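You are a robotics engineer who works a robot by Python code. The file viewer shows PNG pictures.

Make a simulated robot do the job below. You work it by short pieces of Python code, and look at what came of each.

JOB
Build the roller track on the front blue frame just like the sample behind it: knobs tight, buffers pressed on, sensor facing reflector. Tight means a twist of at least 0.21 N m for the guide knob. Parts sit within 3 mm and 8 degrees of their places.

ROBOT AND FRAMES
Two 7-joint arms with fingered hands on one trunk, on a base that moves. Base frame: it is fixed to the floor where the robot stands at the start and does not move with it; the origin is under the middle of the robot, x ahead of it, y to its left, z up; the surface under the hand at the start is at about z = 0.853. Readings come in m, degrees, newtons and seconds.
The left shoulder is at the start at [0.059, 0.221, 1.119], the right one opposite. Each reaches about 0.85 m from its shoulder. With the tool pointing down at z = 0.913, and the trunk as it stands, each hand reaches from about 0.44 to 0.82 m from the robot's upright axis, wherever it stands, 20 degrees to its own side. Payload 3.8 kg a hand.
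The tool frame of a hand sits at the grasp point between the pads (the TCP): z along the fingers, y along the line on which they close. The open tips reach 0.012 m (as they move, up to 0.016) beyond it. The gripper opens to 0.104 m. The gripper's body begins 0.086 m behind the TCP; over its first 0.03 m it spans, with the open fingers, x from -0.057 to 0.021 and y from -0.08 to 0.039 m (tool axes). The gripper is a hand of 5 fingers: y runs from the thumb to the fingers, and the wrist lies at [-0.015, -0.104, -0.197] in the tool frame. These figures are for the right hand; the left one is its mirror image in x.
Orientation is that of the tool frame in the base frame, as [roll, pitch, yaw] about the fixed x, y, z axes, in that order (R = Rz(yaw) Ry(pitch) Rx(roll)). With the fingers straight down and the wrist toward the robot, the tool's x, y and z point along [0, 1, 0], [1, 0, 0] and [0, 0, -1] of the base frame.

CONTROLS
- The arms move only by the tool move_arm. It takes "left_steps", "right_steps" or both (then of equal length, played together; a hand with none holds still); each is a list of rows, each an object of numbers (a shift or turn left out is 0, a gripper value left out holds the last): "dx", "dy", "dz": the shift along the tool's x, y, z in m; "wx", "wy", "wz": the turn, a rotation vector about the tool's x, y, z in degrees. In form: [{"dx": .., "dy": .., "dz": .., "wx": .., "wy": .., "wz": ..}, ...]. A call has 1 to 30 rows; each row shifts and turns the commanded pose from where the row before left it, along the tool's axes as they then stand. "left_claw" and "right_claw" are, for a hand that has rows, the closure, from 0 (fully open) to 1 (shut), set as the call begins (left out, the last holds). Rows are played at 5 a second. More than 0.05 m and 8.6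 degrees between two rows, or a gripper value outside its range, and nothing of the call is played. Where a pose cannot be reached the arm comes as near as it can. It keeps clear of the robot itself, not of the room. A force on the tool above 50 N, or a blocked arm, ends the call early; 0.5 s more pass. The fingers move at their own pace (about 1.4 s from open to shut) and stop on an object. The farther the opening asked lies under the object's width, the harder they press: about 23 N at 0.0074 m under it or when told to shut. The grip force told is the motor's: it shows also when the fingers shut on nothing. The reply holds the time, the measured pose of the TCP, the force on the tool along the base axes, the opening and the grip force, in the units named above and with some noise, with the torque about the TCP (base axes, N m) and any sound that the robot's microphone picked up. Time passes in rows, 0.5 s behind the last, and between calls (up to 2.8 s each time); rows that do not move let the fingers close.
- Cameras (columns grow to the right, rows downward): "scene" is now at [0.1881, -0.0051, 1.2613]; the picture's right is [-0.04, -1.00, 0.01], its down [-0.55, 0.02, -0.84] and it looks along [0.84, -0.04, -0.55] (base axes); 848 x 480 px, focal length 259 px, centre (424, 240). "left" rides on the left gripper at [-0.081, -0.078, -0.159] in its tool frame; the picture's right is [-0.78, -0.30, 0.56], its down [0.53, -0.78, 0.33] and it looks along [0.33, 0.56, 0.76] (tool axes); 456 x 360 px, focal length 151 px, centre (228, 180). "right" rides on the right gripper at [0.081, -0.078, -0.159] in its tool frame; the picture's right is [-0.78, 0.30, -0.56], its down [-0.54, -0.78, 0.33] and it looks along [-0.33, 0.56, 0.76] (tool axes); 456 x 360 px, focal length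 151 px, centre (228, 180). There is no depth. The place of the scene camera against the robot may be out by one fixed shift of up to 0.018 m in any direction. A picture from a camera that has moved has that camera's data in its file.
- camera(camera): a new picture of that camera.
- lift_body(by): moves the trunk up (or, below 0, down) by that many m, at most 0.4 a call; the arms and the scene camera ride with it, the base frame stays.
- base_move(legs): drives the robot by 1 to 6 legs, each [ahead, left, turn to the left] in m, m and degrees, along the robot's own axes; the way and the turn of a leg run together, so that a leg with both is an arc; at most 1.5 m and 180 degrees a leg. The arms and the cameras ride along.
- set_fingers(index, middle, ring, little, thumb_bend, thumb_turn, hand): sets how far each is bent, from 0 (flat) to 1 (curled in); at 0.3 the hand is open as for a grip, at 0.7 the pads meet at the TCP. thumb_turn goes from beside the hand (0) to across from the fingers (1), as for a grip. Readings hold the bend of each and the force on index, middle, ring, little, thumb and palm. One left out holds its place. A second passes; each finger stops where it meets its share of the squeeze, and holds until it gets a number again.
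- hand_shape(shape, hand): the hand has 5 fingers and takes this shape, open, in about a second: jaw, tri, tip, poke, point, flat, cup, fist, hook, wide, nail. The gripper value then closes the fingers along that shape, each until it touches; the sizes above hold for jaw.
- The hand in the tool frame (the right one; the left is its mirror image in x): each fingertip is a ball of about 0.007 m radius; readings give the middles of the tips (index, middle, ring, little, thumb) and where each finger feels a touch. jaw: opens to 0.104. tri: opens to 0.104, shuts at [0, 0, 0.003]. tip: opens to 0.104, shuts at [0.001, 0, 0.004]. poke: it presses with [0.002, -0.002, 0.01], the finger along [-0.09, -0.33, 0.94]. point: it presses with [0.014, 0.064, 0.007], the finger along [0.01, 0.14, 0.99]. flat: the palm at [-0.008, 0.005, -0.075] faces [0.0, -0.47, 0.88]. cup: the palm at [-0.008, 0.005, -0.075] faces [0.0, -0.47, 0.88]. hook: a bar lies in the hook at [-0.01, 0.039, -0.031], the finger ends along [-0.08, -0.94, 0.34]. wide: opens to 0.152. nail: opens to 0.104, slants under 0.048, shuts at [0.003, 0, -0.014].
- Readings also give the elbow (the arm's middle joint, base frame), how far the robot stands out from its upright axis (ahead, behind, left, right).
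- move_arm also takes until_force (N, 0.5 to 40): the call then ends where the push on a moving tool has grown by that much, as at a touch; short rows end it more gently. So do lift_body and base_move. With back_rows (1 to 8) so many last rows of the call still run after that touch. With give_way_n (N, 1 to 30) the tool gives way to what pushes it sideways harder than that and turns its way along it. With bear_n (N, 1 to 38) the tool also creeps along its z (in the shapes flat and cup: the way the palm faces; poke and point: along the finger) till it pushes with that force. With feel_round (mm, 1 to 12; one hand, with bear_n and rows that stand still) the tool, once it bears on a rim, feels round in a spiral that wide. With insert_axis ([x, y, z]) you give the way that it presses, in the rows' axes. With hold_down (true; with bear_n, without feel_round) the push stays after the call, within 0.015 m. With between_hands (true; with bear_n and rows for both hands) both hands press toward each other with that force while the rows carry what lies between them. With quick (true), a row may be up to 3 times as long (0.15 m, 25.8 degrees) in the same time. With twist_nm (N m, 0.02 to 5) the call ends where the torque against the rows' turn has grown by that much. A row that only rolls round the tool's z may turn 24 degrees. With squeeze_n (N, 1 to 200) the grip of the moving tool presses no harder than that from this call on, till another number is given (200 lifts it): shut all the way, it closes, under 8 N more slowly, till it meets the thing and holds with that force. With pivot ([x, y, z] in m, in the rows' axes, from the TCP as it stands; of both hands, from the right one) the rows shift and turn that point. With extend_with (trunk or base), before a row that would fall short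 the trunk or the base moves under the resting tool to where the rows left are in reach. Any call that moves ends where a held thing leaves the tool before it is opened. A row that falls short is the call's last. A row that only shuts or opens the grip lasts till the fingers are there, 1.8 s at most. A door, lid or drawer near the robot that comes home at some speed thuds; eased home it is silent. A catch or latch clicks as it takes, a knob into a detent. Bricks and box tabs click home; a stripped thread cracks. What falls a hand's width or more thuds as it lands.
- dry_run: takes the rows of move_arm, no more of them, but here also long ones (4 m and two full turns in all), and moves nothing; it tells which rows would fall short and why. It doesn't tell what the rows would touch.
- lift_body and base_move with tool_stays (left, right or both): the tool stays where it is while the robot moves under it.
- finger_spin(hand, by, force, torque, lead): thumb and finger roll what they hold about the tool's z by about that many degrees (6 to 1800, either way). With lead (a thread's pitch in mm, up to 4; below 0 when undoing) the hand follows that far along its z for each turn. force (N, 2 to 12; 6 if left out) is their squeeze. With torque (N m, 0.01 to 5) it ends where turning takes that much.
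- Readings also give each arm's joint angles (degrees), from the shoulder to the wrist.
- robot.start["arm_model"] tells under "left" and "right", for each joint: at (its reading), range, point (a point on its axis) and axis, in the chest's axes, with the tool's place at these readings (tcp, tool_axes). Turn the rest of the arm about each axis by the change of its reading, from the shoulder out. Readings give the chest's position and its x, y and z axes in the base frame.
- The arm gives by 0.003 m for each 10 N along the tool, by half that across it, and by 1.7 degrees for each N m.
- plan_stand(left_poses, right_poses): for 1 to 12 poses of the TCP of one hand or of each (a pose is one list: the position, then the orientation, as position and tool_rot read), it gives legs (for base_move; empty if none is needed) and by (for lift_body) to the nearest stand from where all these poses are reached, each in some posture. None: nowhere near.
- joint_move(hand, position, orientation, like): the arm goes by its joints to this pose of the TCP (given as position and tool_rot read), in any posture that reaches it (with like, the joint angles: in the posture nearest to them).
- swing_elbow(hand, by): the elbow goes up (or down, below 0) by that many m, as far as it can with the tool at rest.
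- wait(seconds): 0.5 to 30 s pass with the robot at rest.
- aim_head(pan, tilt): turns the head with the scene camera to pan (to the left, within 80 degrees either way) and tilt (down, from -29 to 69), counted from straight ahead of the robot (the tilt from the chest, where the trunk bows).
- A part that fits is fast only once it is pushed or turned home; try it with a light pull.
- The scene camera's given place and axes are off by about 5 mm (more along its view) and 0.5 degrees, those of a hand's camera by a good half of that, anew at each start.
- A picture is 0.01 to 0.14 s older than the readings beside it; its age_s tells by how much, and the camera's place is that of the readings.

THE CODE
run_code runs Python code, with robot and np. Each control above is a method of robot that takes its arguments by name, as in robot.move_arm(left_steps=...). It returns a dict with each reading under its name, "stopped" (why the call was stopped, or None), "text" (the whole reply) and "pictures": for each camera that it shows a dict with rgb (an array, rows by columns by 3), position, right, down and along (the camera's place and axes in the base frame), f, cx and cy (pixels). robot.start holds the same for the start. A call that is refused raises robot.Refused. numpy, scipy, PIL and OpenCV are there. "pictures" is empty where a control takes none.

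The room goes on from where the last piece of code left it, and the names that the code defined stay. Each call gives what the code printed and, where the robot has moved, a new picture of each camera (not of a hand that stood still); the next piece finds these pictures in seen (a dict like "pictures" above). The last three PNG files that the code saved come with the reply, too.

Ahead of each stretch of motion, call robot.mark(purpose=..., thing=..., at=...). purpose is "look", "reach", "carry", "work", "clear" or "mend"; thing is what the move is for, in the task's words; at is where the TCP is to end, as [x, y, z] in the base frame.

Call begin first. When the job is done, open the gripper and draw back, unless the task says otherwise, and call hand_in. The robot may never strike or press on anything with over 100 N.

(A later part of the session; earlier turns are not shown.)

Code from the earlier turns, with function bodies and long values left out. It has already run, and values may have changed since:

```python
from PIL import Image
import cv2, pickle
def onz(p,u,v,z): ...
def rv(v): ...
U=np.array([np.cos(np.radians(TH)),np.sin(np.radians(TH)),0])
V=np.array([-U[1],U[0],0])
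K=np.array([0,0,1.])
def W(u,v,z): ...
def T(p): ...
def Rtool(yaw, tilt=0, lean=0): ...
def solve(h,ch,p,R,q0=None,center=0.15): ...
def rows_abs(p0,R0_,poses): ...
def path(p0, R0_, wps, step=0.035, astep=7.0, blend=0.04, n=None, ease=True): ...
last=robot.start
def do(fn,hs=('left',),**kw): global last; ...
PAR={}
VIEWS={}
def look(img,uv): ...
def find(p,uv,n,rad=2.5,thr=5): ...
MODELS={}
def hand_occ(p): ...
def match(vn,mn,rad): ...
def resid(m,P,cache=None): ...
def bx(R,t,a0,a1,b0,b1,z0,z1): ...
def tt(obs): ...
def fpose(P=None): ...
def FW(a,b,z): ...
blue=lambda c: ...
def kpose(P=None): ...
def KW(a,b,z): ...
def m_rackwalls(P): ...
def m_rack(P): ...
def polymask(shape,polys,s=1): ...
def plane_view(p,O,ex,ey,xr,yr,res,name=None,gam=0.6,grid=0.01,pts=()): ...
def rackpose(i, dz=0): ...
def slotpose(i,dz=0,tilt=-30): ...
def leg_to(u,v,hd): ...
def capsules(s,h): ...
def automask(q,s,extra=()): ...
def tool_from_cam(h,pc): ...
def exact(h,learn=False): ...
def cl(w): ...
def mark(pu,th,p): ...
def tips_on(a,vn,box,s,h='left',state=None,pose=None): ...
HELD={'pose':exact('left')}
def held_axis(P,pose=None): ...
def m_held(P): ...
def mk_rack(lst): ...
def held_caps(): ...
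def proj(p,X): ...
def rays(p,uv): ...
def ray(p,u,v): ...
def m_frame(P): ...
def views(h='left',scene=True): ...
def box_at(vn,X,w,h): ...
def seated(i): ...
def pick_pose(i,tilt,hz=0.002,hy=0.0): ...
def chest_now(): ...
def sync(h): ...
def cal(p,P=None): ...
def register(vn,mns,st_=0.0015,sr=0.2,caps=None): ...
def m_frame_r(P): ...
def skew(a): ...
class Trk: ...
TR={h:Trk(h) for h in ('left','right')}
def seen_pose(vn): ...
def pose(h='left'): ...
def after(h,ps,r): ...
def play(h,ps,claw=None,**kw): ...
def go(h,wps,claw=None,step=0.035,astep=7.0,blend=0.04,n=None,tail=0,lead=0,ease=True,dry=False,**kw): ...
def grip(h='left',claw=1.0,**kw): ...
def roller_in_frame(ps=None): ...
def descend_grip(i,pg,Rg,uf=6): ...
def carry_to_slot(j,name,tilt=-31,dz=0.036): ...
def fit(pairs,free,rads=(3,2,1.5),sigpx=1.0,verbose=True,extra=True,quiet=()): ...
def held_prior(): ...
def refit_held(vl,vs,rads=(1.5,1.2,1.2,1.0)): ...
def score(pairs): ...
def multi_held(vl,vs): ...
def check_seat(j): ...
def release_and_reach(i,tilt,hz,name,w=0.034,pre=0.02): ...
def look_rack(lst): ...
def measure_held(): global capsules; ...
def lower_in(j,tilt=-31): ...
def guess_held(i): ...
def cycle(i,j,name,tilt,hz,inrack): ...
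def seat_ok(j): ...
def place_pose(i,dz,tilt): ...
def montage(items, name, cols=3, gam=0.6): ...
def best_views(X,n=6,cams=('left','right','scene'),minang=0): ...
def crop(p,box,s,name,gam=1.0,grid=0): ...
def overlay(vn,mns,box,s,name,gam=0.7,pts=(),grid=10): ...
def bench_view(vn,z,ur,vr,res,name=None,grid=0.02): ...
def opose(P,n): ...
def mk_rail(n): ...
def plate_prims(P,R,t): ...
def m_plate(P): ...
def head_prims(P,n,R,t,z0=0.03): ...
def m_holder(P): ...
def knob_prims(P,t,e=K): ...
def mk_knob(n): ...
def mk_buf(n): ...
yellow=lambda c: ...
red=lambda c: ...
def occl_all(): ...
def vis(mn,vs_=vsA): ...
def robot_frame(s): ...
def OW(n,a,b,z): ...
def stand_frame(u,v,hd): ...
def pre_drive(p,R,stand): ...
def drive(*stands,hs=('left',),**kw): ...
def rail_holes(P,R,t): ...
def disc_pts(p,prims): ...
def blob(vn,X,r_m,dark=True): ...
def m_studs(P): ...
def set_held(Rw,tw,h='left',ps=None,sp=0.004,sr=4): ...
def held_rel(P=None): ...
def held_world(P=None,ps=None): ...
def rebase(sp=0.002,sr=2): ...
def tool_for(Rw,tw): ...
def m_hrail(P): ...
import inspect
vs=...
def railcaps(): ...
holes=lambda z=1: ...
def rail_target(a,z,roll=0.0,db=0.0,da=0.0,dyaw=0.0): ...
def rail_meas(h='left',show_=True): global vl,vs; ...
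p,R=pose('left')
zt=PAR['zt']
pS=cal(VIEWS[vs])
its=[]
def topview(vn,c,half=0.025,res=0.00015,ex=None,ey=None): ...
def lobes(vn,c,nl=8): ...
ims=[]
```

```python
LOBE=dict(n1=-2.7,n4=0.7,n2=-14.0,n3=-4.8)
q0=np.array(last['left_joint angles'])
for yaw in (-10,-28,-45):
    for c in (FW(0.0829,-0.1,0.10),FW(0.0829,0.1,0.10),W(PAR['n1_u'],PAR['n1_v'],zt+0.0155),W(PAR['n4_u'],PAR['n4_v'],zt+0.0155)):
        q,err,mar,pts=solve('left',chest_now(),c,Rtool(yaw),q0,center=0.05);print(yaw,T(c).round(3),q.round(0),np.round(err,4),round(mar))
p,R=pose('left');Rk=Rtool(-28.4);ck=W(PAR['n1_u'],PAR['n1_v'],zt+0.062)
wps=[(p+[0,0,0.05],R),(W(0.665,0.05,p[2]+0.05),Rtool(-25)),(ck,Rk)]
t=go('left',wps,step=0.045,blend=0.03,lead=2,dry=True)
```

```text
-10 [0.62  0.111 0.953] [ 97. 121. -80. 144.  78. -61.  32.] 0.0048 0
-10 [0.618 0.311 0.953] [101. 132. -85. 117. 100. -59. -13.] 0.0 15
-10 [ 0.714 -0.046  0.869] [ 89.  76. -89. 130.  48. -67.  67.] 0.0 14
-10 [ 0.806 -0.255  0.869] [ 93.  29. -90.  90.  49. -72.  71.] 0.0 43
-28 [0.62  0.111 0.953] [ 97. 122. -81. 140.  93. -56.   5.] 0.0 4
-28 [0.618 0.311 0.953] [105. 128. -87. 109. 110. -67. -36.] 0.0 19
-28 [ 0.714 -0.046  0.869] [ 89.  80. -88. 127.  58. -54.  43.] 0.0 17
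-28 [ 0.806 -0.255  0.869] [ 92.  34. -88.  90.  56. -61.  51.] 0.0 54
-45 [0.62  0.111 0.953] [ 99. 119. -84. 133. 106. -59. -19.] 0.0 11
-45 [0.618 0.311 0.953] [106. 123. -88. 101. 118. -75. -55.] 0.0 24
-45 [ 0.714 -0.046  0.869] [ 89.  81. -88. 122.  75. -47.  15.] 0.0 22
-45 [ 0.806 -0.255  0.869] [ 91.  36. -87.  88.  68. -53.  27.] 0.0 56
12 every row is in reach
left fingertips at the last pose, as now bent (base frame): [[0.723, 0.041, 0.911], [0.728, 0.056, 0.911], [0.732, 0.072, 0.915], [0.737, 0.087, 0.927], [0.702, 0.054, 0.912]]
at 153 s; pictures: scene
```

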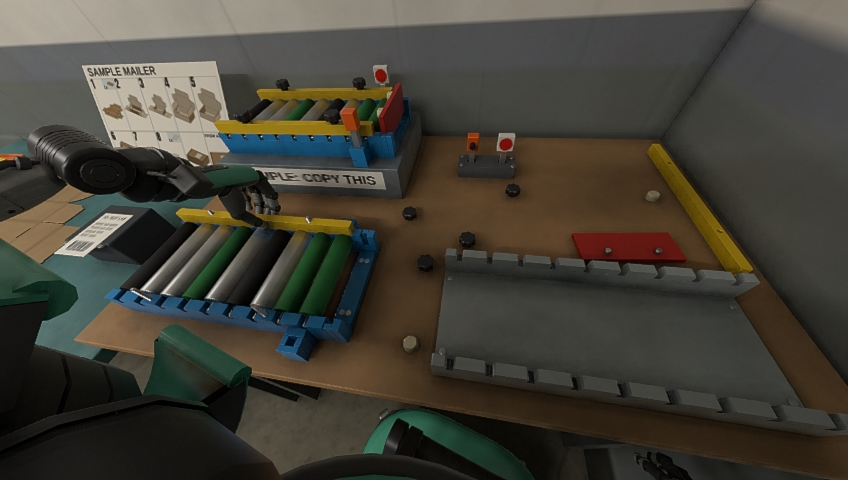

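```python
Rk=Rtool(-54.1);ck=W(PAR['n1_u'],PAR['n1_v'],zt+0.062)
wps=[(p+[0,0,0.052],R),(W(0.655,0.04,p[2]+0.05),Rtool(-42)),(ck,Rk)]
mark('clear','guide rail',p+[0,0,0.052])
ps=[(p,R)]*2+path(p,R,wps,step=0.045,astep=7.5,blend=0.03)
print(len(ps),robot.dry_run(left_steps=rows_abs(p,R,ps))['text'])
play('left',ps,cl(0.042))
mark('reach','guide knob',W(PAR['n1_u'],PAR['n1_v'],zt+0.0155))
do('hand_shape',shape='tip',hand='left');print(last['left_fingertips'],last['left_bend'])
vl,vs=views('left')
overlay(vl,['n1'],np.array([120,90,380,300]),6,'b.png')
overlay(vs,['n1','frameR'],np.array([140,100,520,300]),5,'a.png')
```

```text
13 every row is in reach
left fingertips at the last pose, as now bent (base frame): [[0.719, 0.038, 0.911], [0.73, 0.049, 0.911], [0.74, 0.062, 0.915], [0.751, 0.074, 0.927], [0.705, 0.059, 0.912]]
t 157.7 stopped: None
left uvz [ 0.7149 -0.0477  0.9141] rpy [180.0, 0.2, 43.4] F [0.3, -0.1, -0.1] Tq [0.06, -0.07, 0.0] w 0.0412 g 0.1 ff [0.0, 0.0, 0.0, 0.0, 0.1, 0.0]
   q [92.8, 80.8, -83.7, 120.1, 89.5, -52.9, -1.3] elbow [0.448 0.294 1.113]
   extra {"left joints allow a turn about the tool's z of": [170.0, -160.0]}
   trk [ 0.7145 -0.0462  0.9149] innov [ 1.  -1.8 -1.2] [-0.12  0.16 -0.2 ]
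t 158.6 stopped: None
left uvz [ 0.7148 -0.0472  0.9144] rpy [179.9, 0.0, 43.5] F [-1.1, -0.2, 0.2] Tq [0.03, -0.02, -0.01] w 0.0935 g 0.0 ff [0.0, 0.0, 0.1, 0.1, 0.1, 0.1]
   q [92.8, 81.0, -83.7, 120.2, 89.4, -52.8, -1.2] elbow [0.446 0.293 1.11 ]
[[-0.0003, 0.0575, 0.0032], [0.009, -0.0034, -0.0448], [0.0244, -0.0077, -0.0523], [0.0367, -0.0086, -0.056], [0.0011, -0.0585, 0.0017]] [0.31, 0.92, 0.94, 0.93, 0.33, 0.97]
at 159 s; pictures: scene, left, b.png, a.png
```

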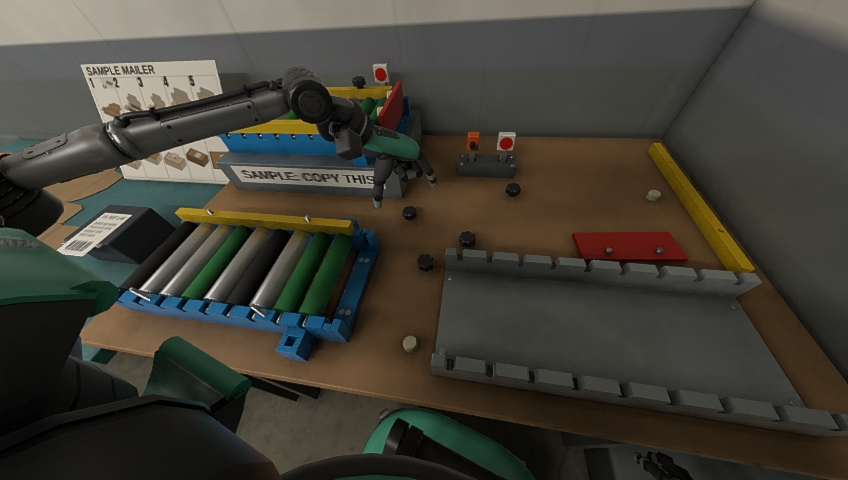

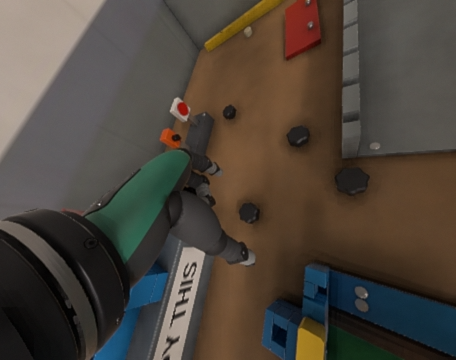

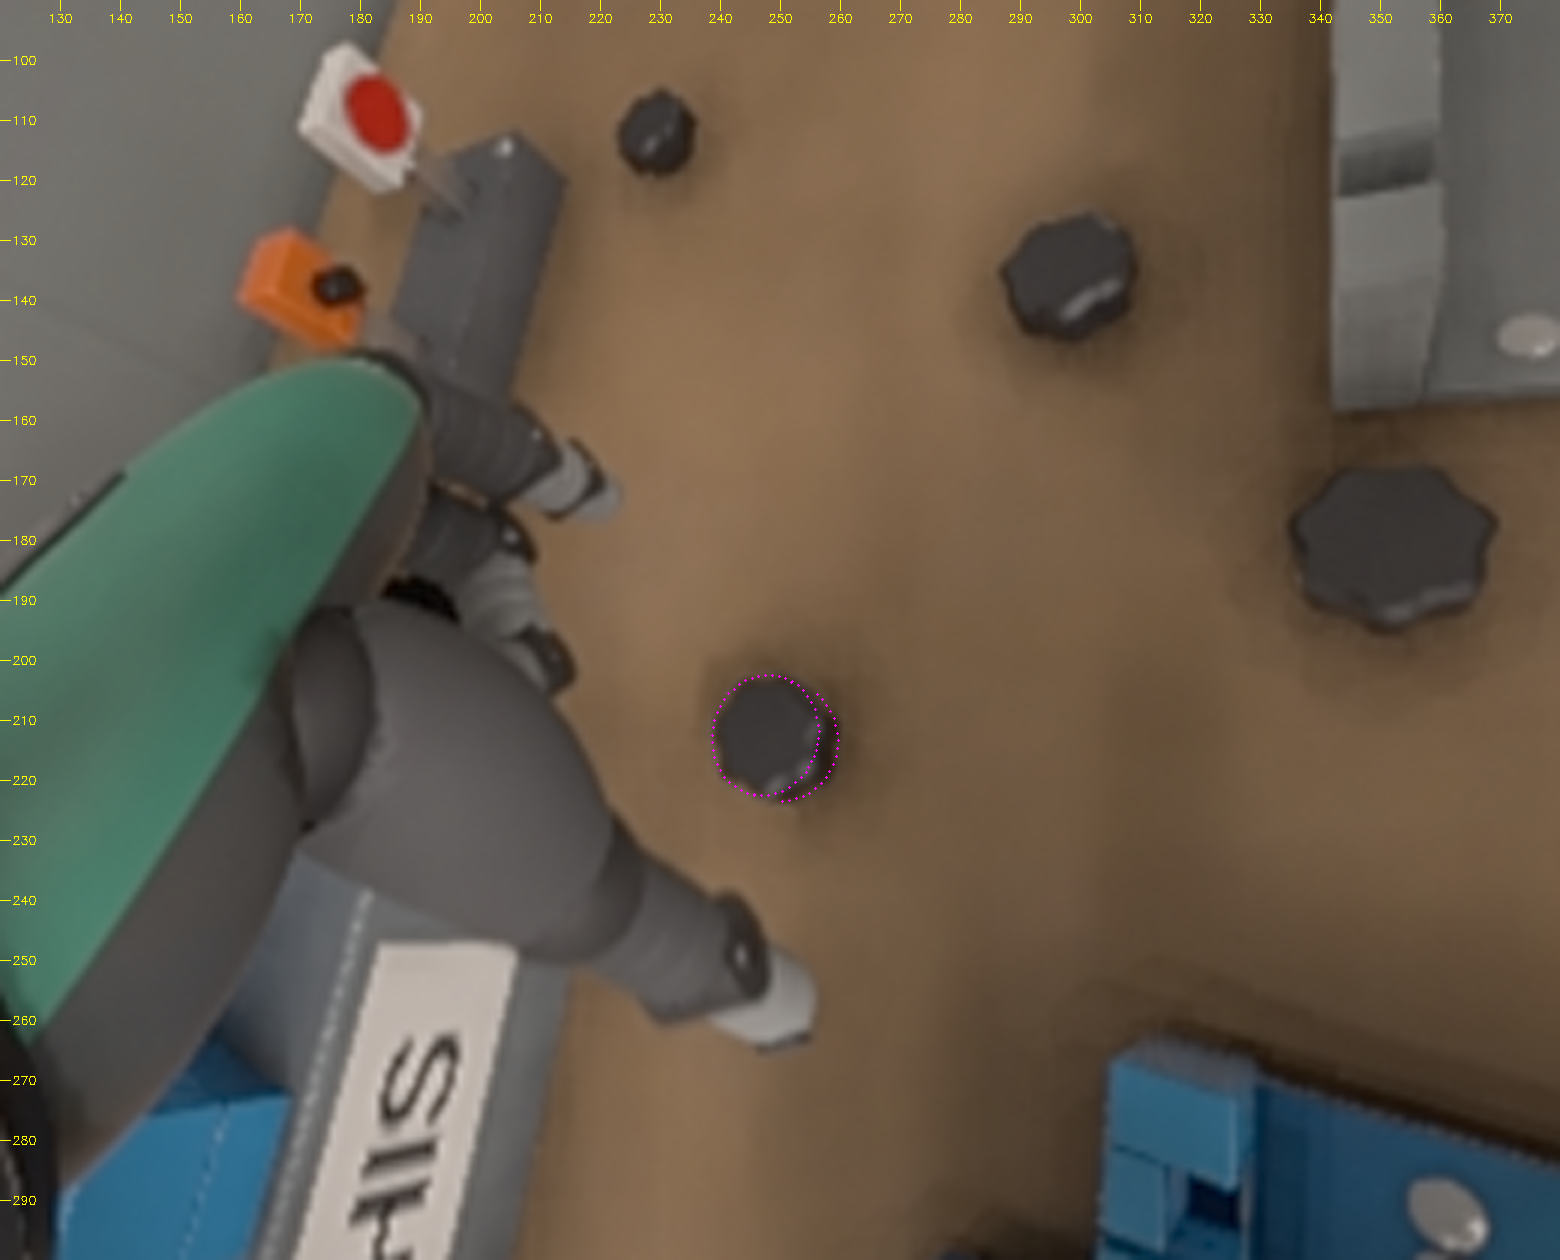

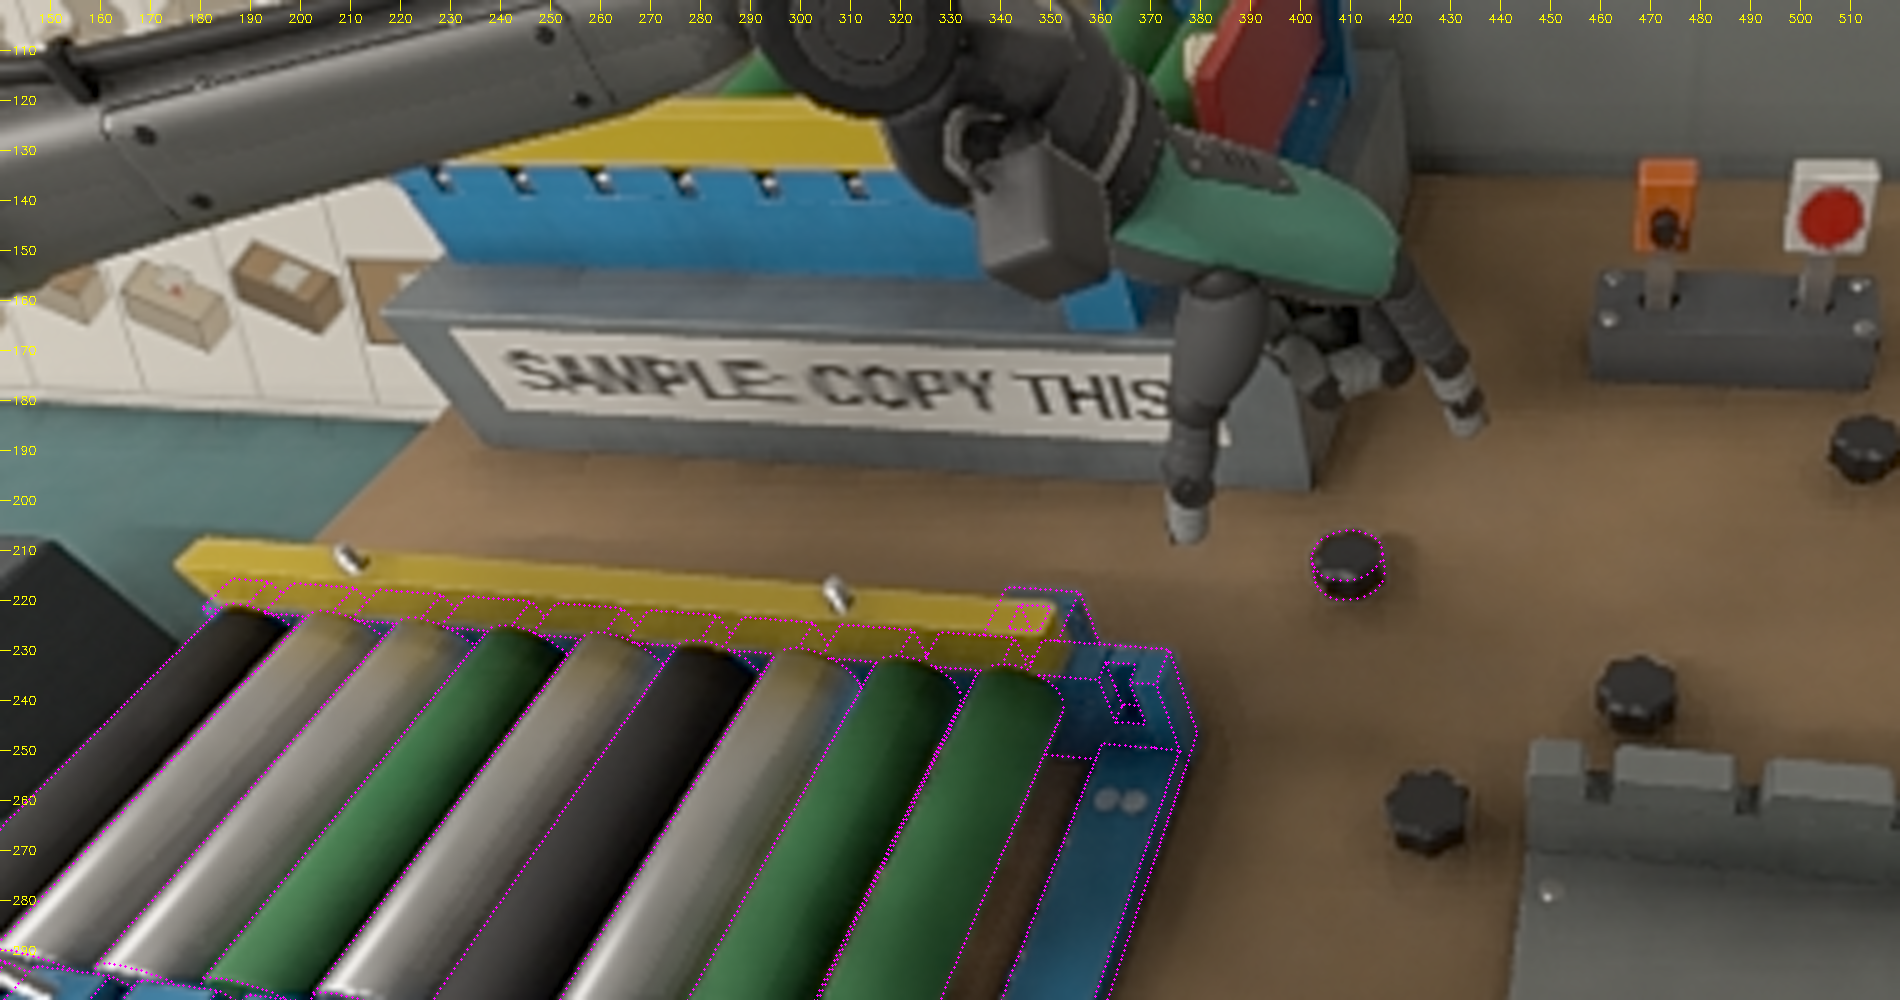

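```python
TR['left'].meas()
fit([(vl,'n1'),(vs,'n1')],['n1_*'],rads=(2,1.5))
Rk=Rtool(-54.1);pg=W(PAR['n1_u'],PAR['n1_v'],zt+0.0150)-Rk@[-0.0003,0,0]
go('left',[(pg,Rk)],claw=cl(0.046),n=5,tail=1)
print(last['left_fingertips'])
mark('work','guide knob',pg)
grip('left',1.0,squeeze_n=12)
vl,vs=views('left')
overlay(vl,['n1'],np.array([180,160,290,260]),10,'b.png')
overlay(vs,['n1'],np.array([370,170,450,240]),12,'a.png')
```

```text
L39/n1 n48 0.32; S39/n1 n28 0.24;
n1_u 0.7136(0.0004), n1_v -0.0456(0.0004)
t 162.6 stopped: None
left uvz [ 0.715  -0.0446  0.868 ] rpy [179.9, 0.0, 43.5] F [0.0, 0.0, 0.1] Tq [-0.01, 0.0, 0.0] w 0.046 g 0.1 ff [0.1, 0.0, 0.0, 0.0, 0.0, 0.1]
   q [90.5, 80.7, -89.7, 119.5, 85.0, -45.9, -1.2] elbow [0.447 0.292 1.111]
   extra {"left joints allow a turn about the tool's z of": [180.0, -150.0]}
   trk [ 0.7139 -0.0454  0.8683] innov [ 0.2  0.4 -0.4] [-0.08 -0.06 -0.1 ]
[[0.0001, 0.0295, 0.0043], [0.0089, -0.0033, -0.0469], [0.025, -0.0068, -0.0548], [0.0362, -0.008, -0.0622], [0.0006, -0.0308, 0.0023]]
t 164.3 stopped: None
left uvz [ 0.7149 -0.0445  0.868 ] rpy [179.9, 0.0, 43.5] F [-0.2, -0.5, -0.1] Tq [0.05, 0.0, -0.04] w 0.0248 g 12.3 ff [11.2, 0.0, 0.1, 0.0, 11.2, 0.1]
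   q [90.5, 80.7, -89.7, 119.6, 85.0, -45.9, -1.2] elbow [0.447 0.292 1.111]
   extra {'left_mean force': [0.17, 0.03, 0.01], 'left_touch': [[0.0001, 0.0162, 0.0041], None, None, None, [0.0004, -0.0132, 0.0029]], 'right_mean force': [0.03, 0.07, 0.11], "left joints allow a turn about the tool's z of": [180.0, -150.0]}
   trk [ 0.7139 -0.0453  0.8682] innov [ 0.1  0.4 -0.3] [-0.06 -0.04 -0.08]
   tips [[0.0, 0.0207, 0.0041], [0.0091, -0.0038, -0.0518], [0.0249, -0.0074, -0.059], [0.0363, -0.0084, -0.066], [0.0007, -0.0179, 0.0035]]
at 164 s; pictures: scene, left, b.png, a.png
```

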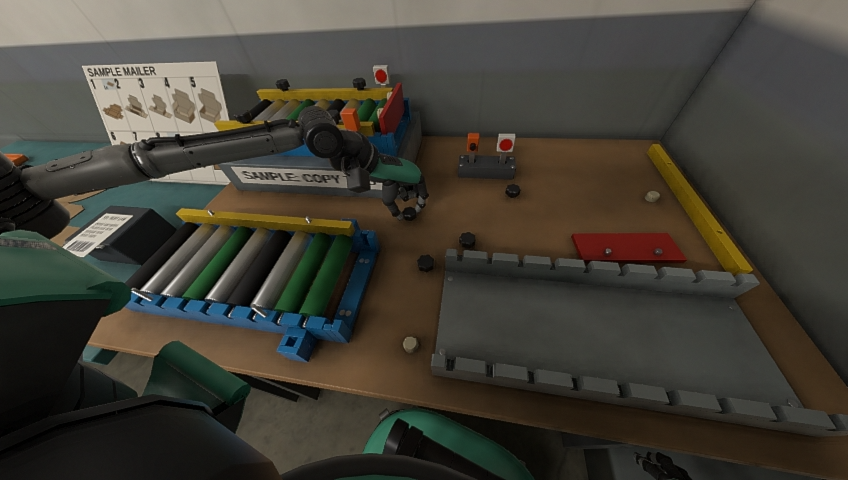

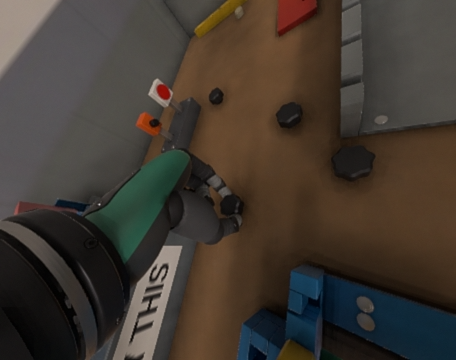

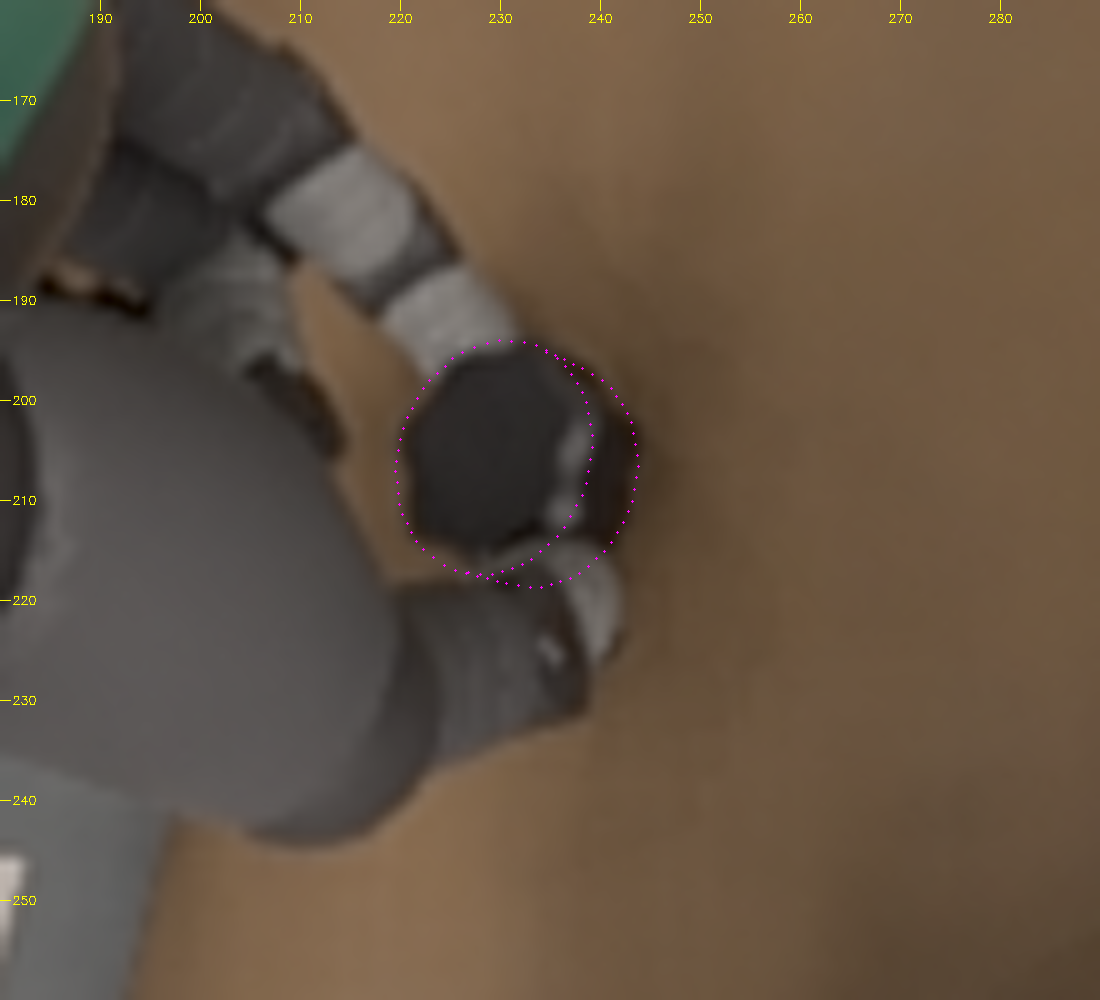

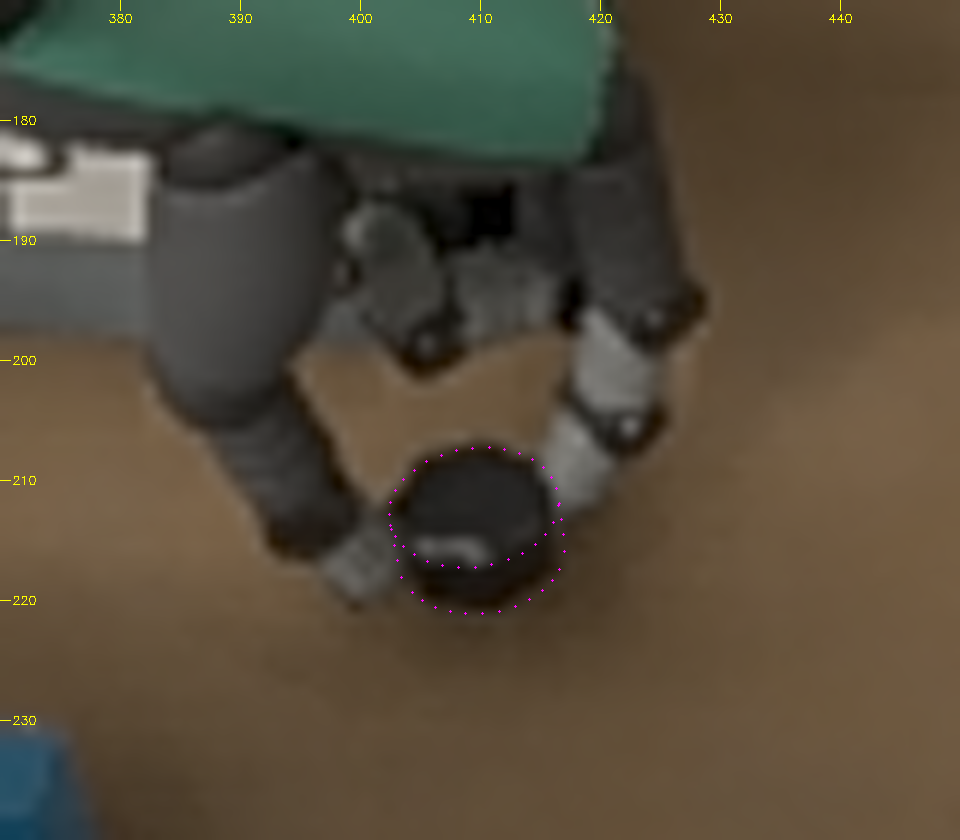

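```python
def m_hknob(P):
    R,t=held_world(P);return knob_prims(P,t,R[:,2])
MODELS['hknob']=(m_hknob,None)
p,R=pose('left')
set_held(np.eye(3),p+R@[0.0002,0.0015,p[2]-zt],'left',sp=0.001,sr=2)
Rs=Rtool(-50);stud=FW(0.0829,-0.1,0.079)
ph=stud+[0,0,0.007]-Rs@held_rel()[1]
wps=[(p+[0,0,0.075],R),(np.r_[ph[:2],ph[2]+0.02]+0.3*np.r_[(p-ph)[:2],0],Rs),(ph+[0,0,0.014],Rs),(ph,Rs)]
mark('carry','guide knob',ph-[0,0,0.008])
go('left',wps,step=0.035,blend=0.03,tail=1)
vl,vs=views('left');HELD['pose']=pose('left')
def m_rail1(P):
    Rf,tf=fpose();return [bx(Rf,FW(0.0829,0,0.0489+P['g_h']/2),-P['g_w'],P['g_w'],-P['g_l'],P['g_l'],-P['g_h']/2,P['g_h']/2)]
MODELS['rail1']=(m_rail1,None)
farcaps=[(FW(0.085,-0.18,0.06),FW(0.085,0.18,0.06),0.02)]
register(vl,['frameR'],caps=farcaps);register(vs,['frameR'],caps=farcaps)
overlay(vl,['hknob','studs','rail1'],np.array([180,160,290,260]),10,'b.png')
overlay(vs,['hknob','studs','rail1'],np.array([260,170,350,240]),12,'a.png')
```

```text
t 166.8 stopped: None
left uvz [0.6186 0.1131 0.9546] rpy [-179.9, 0.2, 47.5] F [-0.4, -0.4, -0.4] Tq [-0.02, -0.01, -0.01] w 0.025 g 11.7 ff [11.1, 0.1, 0.0, 0.0, 11.3, 0.1]
   q [102.3, 118.6, -85.8, 131.5, 108.9, -61.8, -26.3] elbow [0.257 0.324 1.121]
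   extra {'left_touch': [[0.0003, 0.0158, 0.0037], None, None, None, [0.0005, -0.0124, 0.0029]], "left joints allow a turn about the tool's z of": [110.0, -30.0]}
   trk [0.6191 0.1124 0.9541] innov [-0.8  0.8 -0.5] [-0.05  0.22 -0.2 ]
L41/frameR n710 0.37;
vL41_tx 0.0011(0.0005), vL41_rx 0.2176(0.1102), vL41_ty -0.0007(0.0005), vL41_ry 0.0374(0.1250), vL41_tz 0.0001(0.0002), vL41_rz -0.0193(0.0507)
S41/frameR n832 0.24;
vS41_tx -0.0003(0.0008), vS41_rx -0.0230(0.0916), vS41_ty 0.0005(0.0006), vS41_ry -0.0821(0.1062), vS41_tz -0.0007(0.0007), vS41_rz 0.0093(0.0495)
at 167 s; pictures: scene, left, b.png, a.png
```

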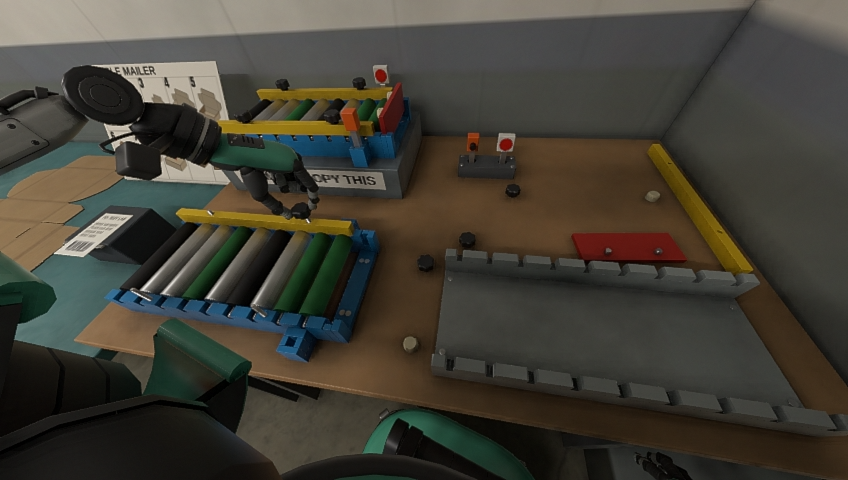

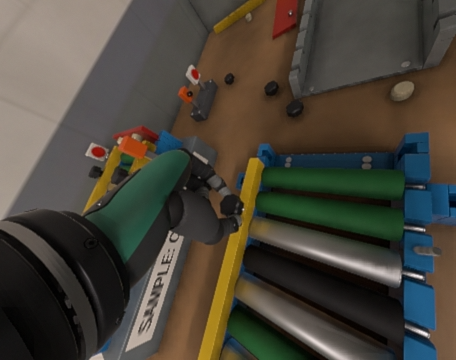

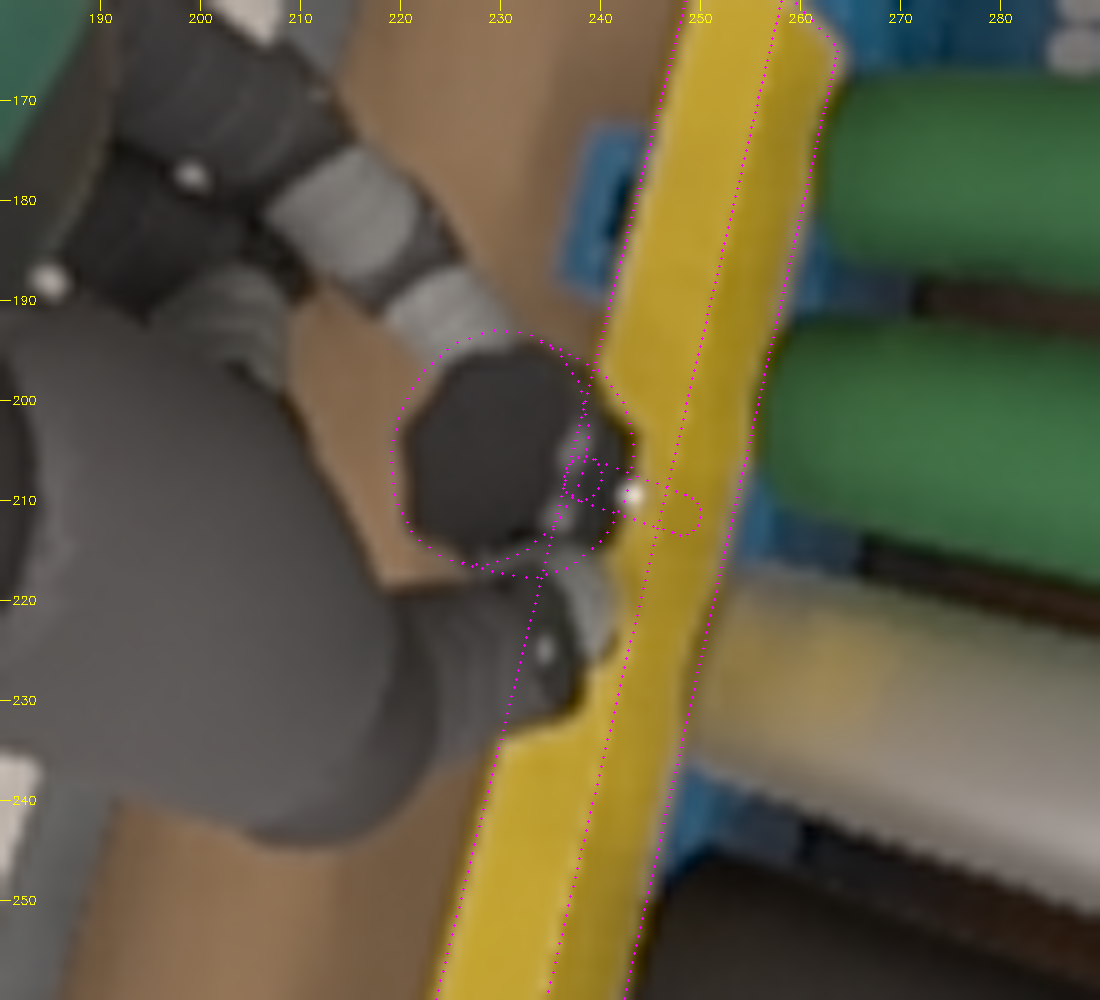

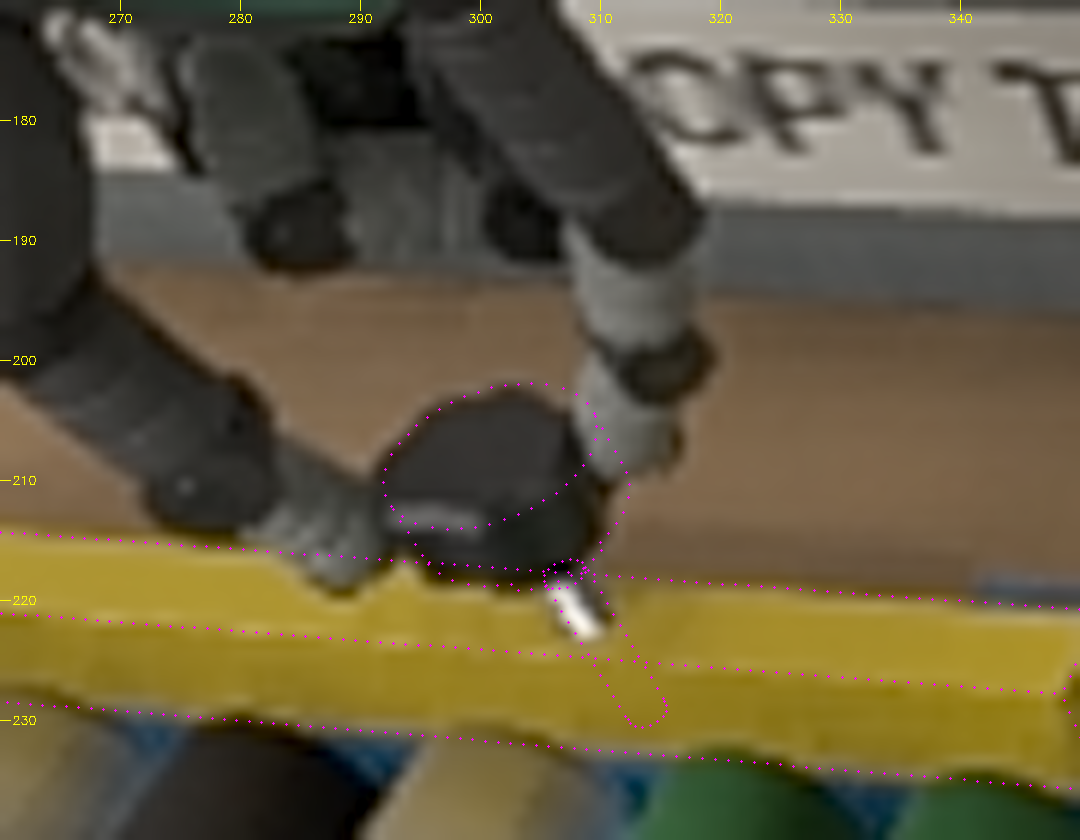

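```python
from scipy.optimize import least_squares, minimize
from scipy.ndimage import gaussian_filter, map_coordinates
KN=dict(r=0.0137,amp=0.0008,z0=0.006,z1=0.017)
def knob_sil(pc,t,e,ex,phase,r=None,amp=None,z0=None,z1=None,n=140):
    r=r or KN['r'];amp=amp or KN['amp'];z0=z0 or KN['z0'];z1=z1 or KN['z1']
    ex=ex-e*(ex@e);ex/=np.linalg.norm(ex);ey=np.cross(e,ex);an=np.linspace(0,2*np.pi,n,endpoint=False)
    rr=r+amp*np.cos(7*(an-np.radians(phase)));ring=rr[:,None]*(np.cos(an)[:,None]*ex+np.sin(an)[:,None]*ey)
    return [proj(pc,t+ring+e*z) for z in np.linspace(z0,z1,8)]
def sil_mask(rings,box,s=8):
    m=np.zeros(((box[3]-box[1])*s,(box[2]-box[0])*s),np.uint8)
    for rg in rings: cv2.fillPoly(m,[np.round(((rg-box[:2])*s-0.5)*16).astype(np.int32)],255,cv2.LINE_AA,4)
    return m
def knob_ov(vn,t,e,phase,s=14,half=22):
    pc=cal(VIEWS[vn]);c=proj(pc,t+e*0.011)[0];box=np.array([c[0]-half,c[1]-half,c[0]+half,c[1]+half]).astype(int)
    a=crop(pc,box,s,None,0.6);rings=knob_sil(pc,t,e,U,phase);m=sil_mask(rings,box,s)
    cs,_=cv2.findContours((m>127).astype(np.uint8),cv2.RETR_EXTERNAL,cv2.CHAIN_APPROX_NONE)
    for x,y in cs[0][::8,0]: cv2.circle(a,(int(x),int(y)),1,(255,0,255),-1)
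    for x,y in (rings[-1][::3]-box[:2])*s: cv2.circle(a,(int(x),int(y)),1,(0,255,255),-1)
    return a
Rw,tw=held_world();Rf,tf=fpose();print(Rf.T@(tw-stud))
ph_=LOBE['n1']+4.1
a1=[knob_ov(vn,tw,K,ph_) for vn in (vl,vs)]
a2=[knob_ov('L39',W(PAR['n2_u'],PAR['n2_v'],zt),K,LOBE['n2']),knob_ov('S39',W(PAR['n2_u'],PAR['n2_v'],zt),K,LOBE['n2'])]
Image.fromarray(np.vstack([np.hstack(a1),np.hstack(a2)])).save('a.png')
```

```text
[-0.0002  0.0002  0.0069]
at 167 s; pictures: a.png
```

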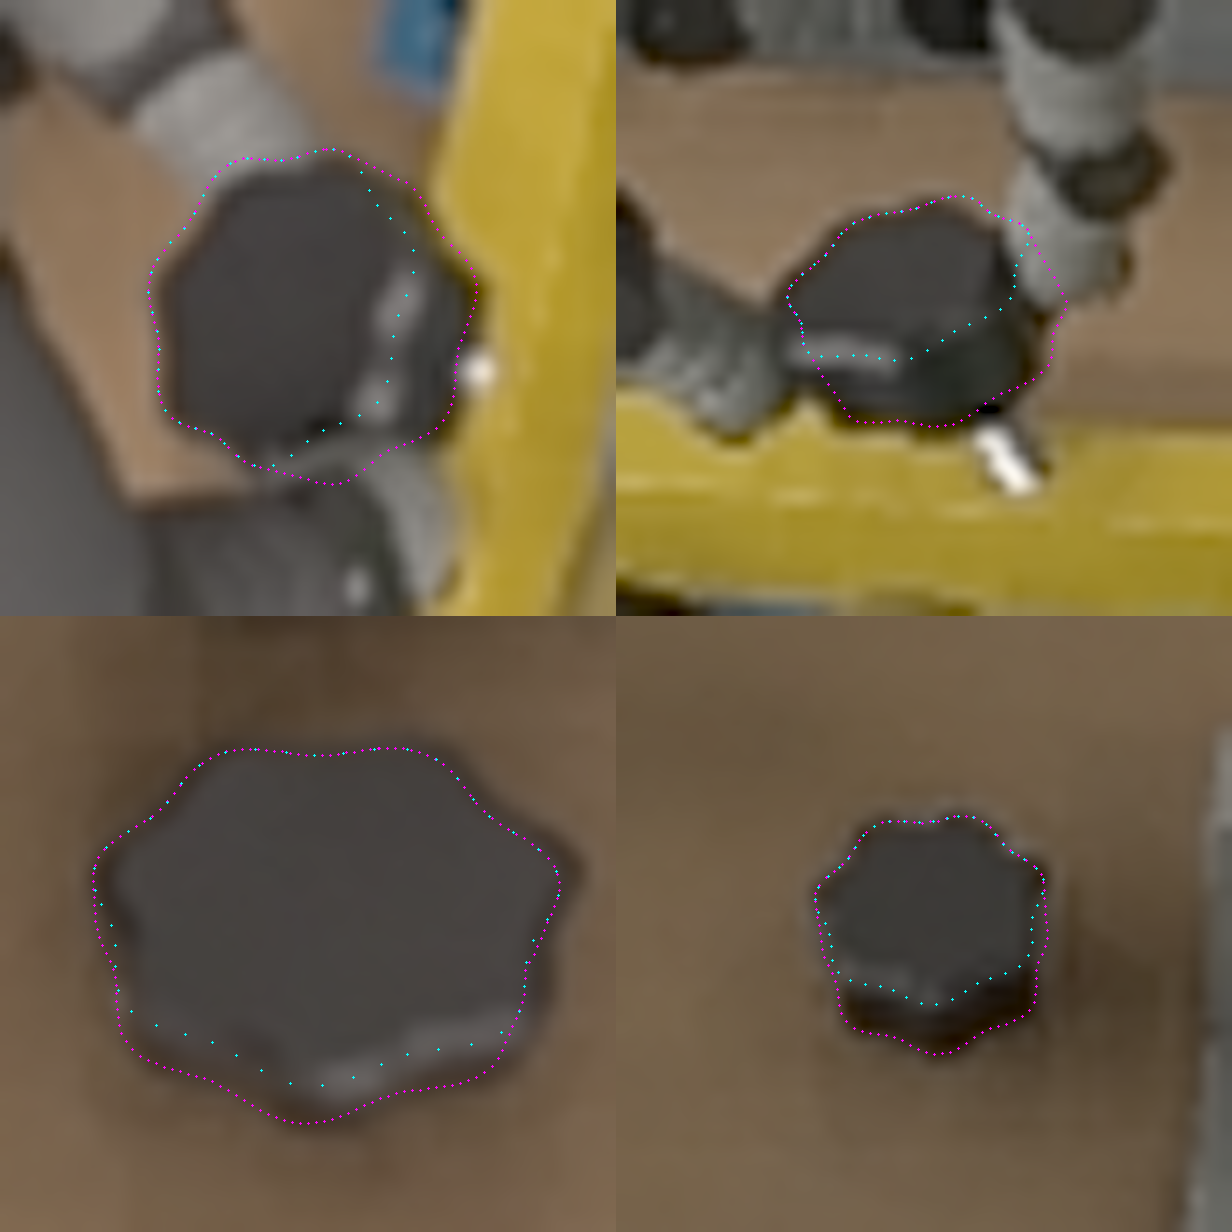

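```python
from shapely.geometry import Polygon
from shapely.ops import unary_union
```

```text
Traceback (most recent call last):
  File "code86", line 1, in <module>
    from shapely.geometry import Polygon
ModuleNotFoundError: No module named 'shapely'
at 167 s; pictures: none, as the robot has not moved
```

```python
def knob_edges(vn,t,e,phase,rad=1.6,**kw):
    # silhouette samples: returns (ring idx, angle idx, measured px, normal, weight)
    pc=cal(VIEWS[vn]);rings=np.array(knob_sil(pc,t,e,U,phase,**kw));c=rings.reshape(-1,2).mean(0)
    box=np.array([c[0]-24,c[1]-24,c[0]+24,c[1]+24]).astype(int);s=8;m=sil_mask(rings,box,s)
    cs,_=cv2.findContours((m>127).astype(np.uint8),cv2.RETR_EXTERNAL,cv2.CHAIN_APPROX_NONE);C=(max(cs,key=len)[:,0]+0.5)/s+box[:2]
    from scipy.ndimage import gaussian_filter1d
    Cs=gaussian_filter1d(C,6,axis=0,mode='wrap');tg=np.roll(Cs,-1,0)-np.roll(Cs,1,0);nr=np.stack([tg[:,1],-tg[:,0]],1);nr/=np.linalg.norm(nr,axis=1)[:,None]
    if ((C-c)*nr).sum()<0: nr=-nr
    C=C[::6];nr=nr[::6];g=VIEWS[vn]['rgb'].astype(float).mean(2);out=[]
    ts=np.arange(-rad-1,rad+1.01,0.1);flat=rings.reshape(-1,2)
    for x,n in zip(C,nr):
        pr=map_coordinates(g,[x[1]+ts*n[1]-0.5,x[0]+ts*n[0]-0.5],order=3,prefilter=True) if False else cv2.remap(g.astype(np.float32),(x[0]+ts*n[0]-0.5).astype(np.float32)[None],(x[1]+ts*n[1]-0.5).astype(np.float32)[None],cv2.INTER_CUBIC)[0]
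        d=gaussian_filter1d(pr,3,order=1)*10;i=10+np.argmax(d[10:-10])
        if d[i]<8 or i in (10,len(d)-11): continue
        k=np.argmin(((flat-x)**2).sum(1));out.append((k,x+ts[i]*n,n,min(1,d[i]/20)))
    return out
def knob_fit(vns,t,e,phase,sp=(0.002,0.002,0.001),free_r=True,tilt=0.01,skip=None,its=3):
    x=np.zeros(7);sg=np.r_[sp,8,0.0005 if free_r else 1e-6,tilt,tilt]
    def un(x):
        y=x*sg;return t+y[0]*U+y[1]*V+y[2]*K,rv(y[5]*U+y[6]*V)@e,phase+y[3],KN['r']+y[4]
    for it in range(its):
        tt_,ee,ph,r=un(x);E={vn:[o for o in knob_edges(vn,tt_,ee,ph,r=r) if not (skip and skip(vn,o[1]))] for vn in vns}
        def f(x):
            tt_,ee,ph,r=un(x);res=[]
            for vn in vns:
                fl=np.array(knob_sil(cal(VIEWS[vn]),tt_,ee,U,ph,r=r)).reshape(-1,2)
                res+=[w*((fl[k]-q)@n)/0.6 for k,q,n,w in E[vn]]
            return np.r_[res,x]
        o=least_squares(f,x,loss='soft_l1',f_scale=0.7);x=o.x
    sd=np.sqrt(np.diag(np.linalg.inv(o.jac.T@o.jac)))*sg
    print('knob fit d(mm)',(x[:3]*sg[:3]*1000).round(2),'sd',(sd[:3]*1000).round(2),'phase',round(un(x)[2],1),'r',round(un(x)[3],4),'tilt',(x*sg)[5:].round(1),{v:len(E[v]) for v in vns})
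    return un(x)
def finger_skip(h):
    p,R=pose(h);tips=np.array(last[h+'_fingertips']);th=p+R@tips[4]
    def sk(vn,q):
        pc=cal(VIEWS[vn]);c=proj(pc,th)[0];return np.linalg.norm(q-c)<pc['f']*0.0115/((th-pc['position'])@pc['along'])
    return sk
knob_fit(['L39','S39'],W(PAR['n2_u'],PAR['n2_v'],zt),K,LOBE['n2'])
knob_fit(['L39','S39'],W(PAR['n1_u'],PAR['n1_v'],zt),K,LOBE['n1'])
tk,ek,phk,rk=knob_fit([vl,vs],tw,K,ph_,skip=finger_skip('left'))
print(Rf.T@(tk-stud))
Image.fromarray(np.hstack([knob_ov(vn,tk,ek,phk) for vn in (vl,vs)])).save('a.png')
```

```text
knob fit d(mm) [-0.72  0.06  0.7 ] sd [0.12 0.18 0.34] phase -11.1 r 0.0144 tilt [ 0. -0.] {'L39': 84, 'S39': 69}
knob fit d(mm) [0.1  0.01 0.18] sd [0.38 0.16 0.54] phase -0.7 r 0.0144 tilt [ 0. -0.] {'L39': 80, 'S39': 58}
knob fit d(mm) [-1.6   1.01  0.45] sd [0.32 0.16 0.41] phase 0.8 r 0.0142 tilt [ 0. -0.] {'L41': 73, 'S41': 52}
[-0.0018  0.0013  0.0073]
at 167 s; pictures: a.png
```

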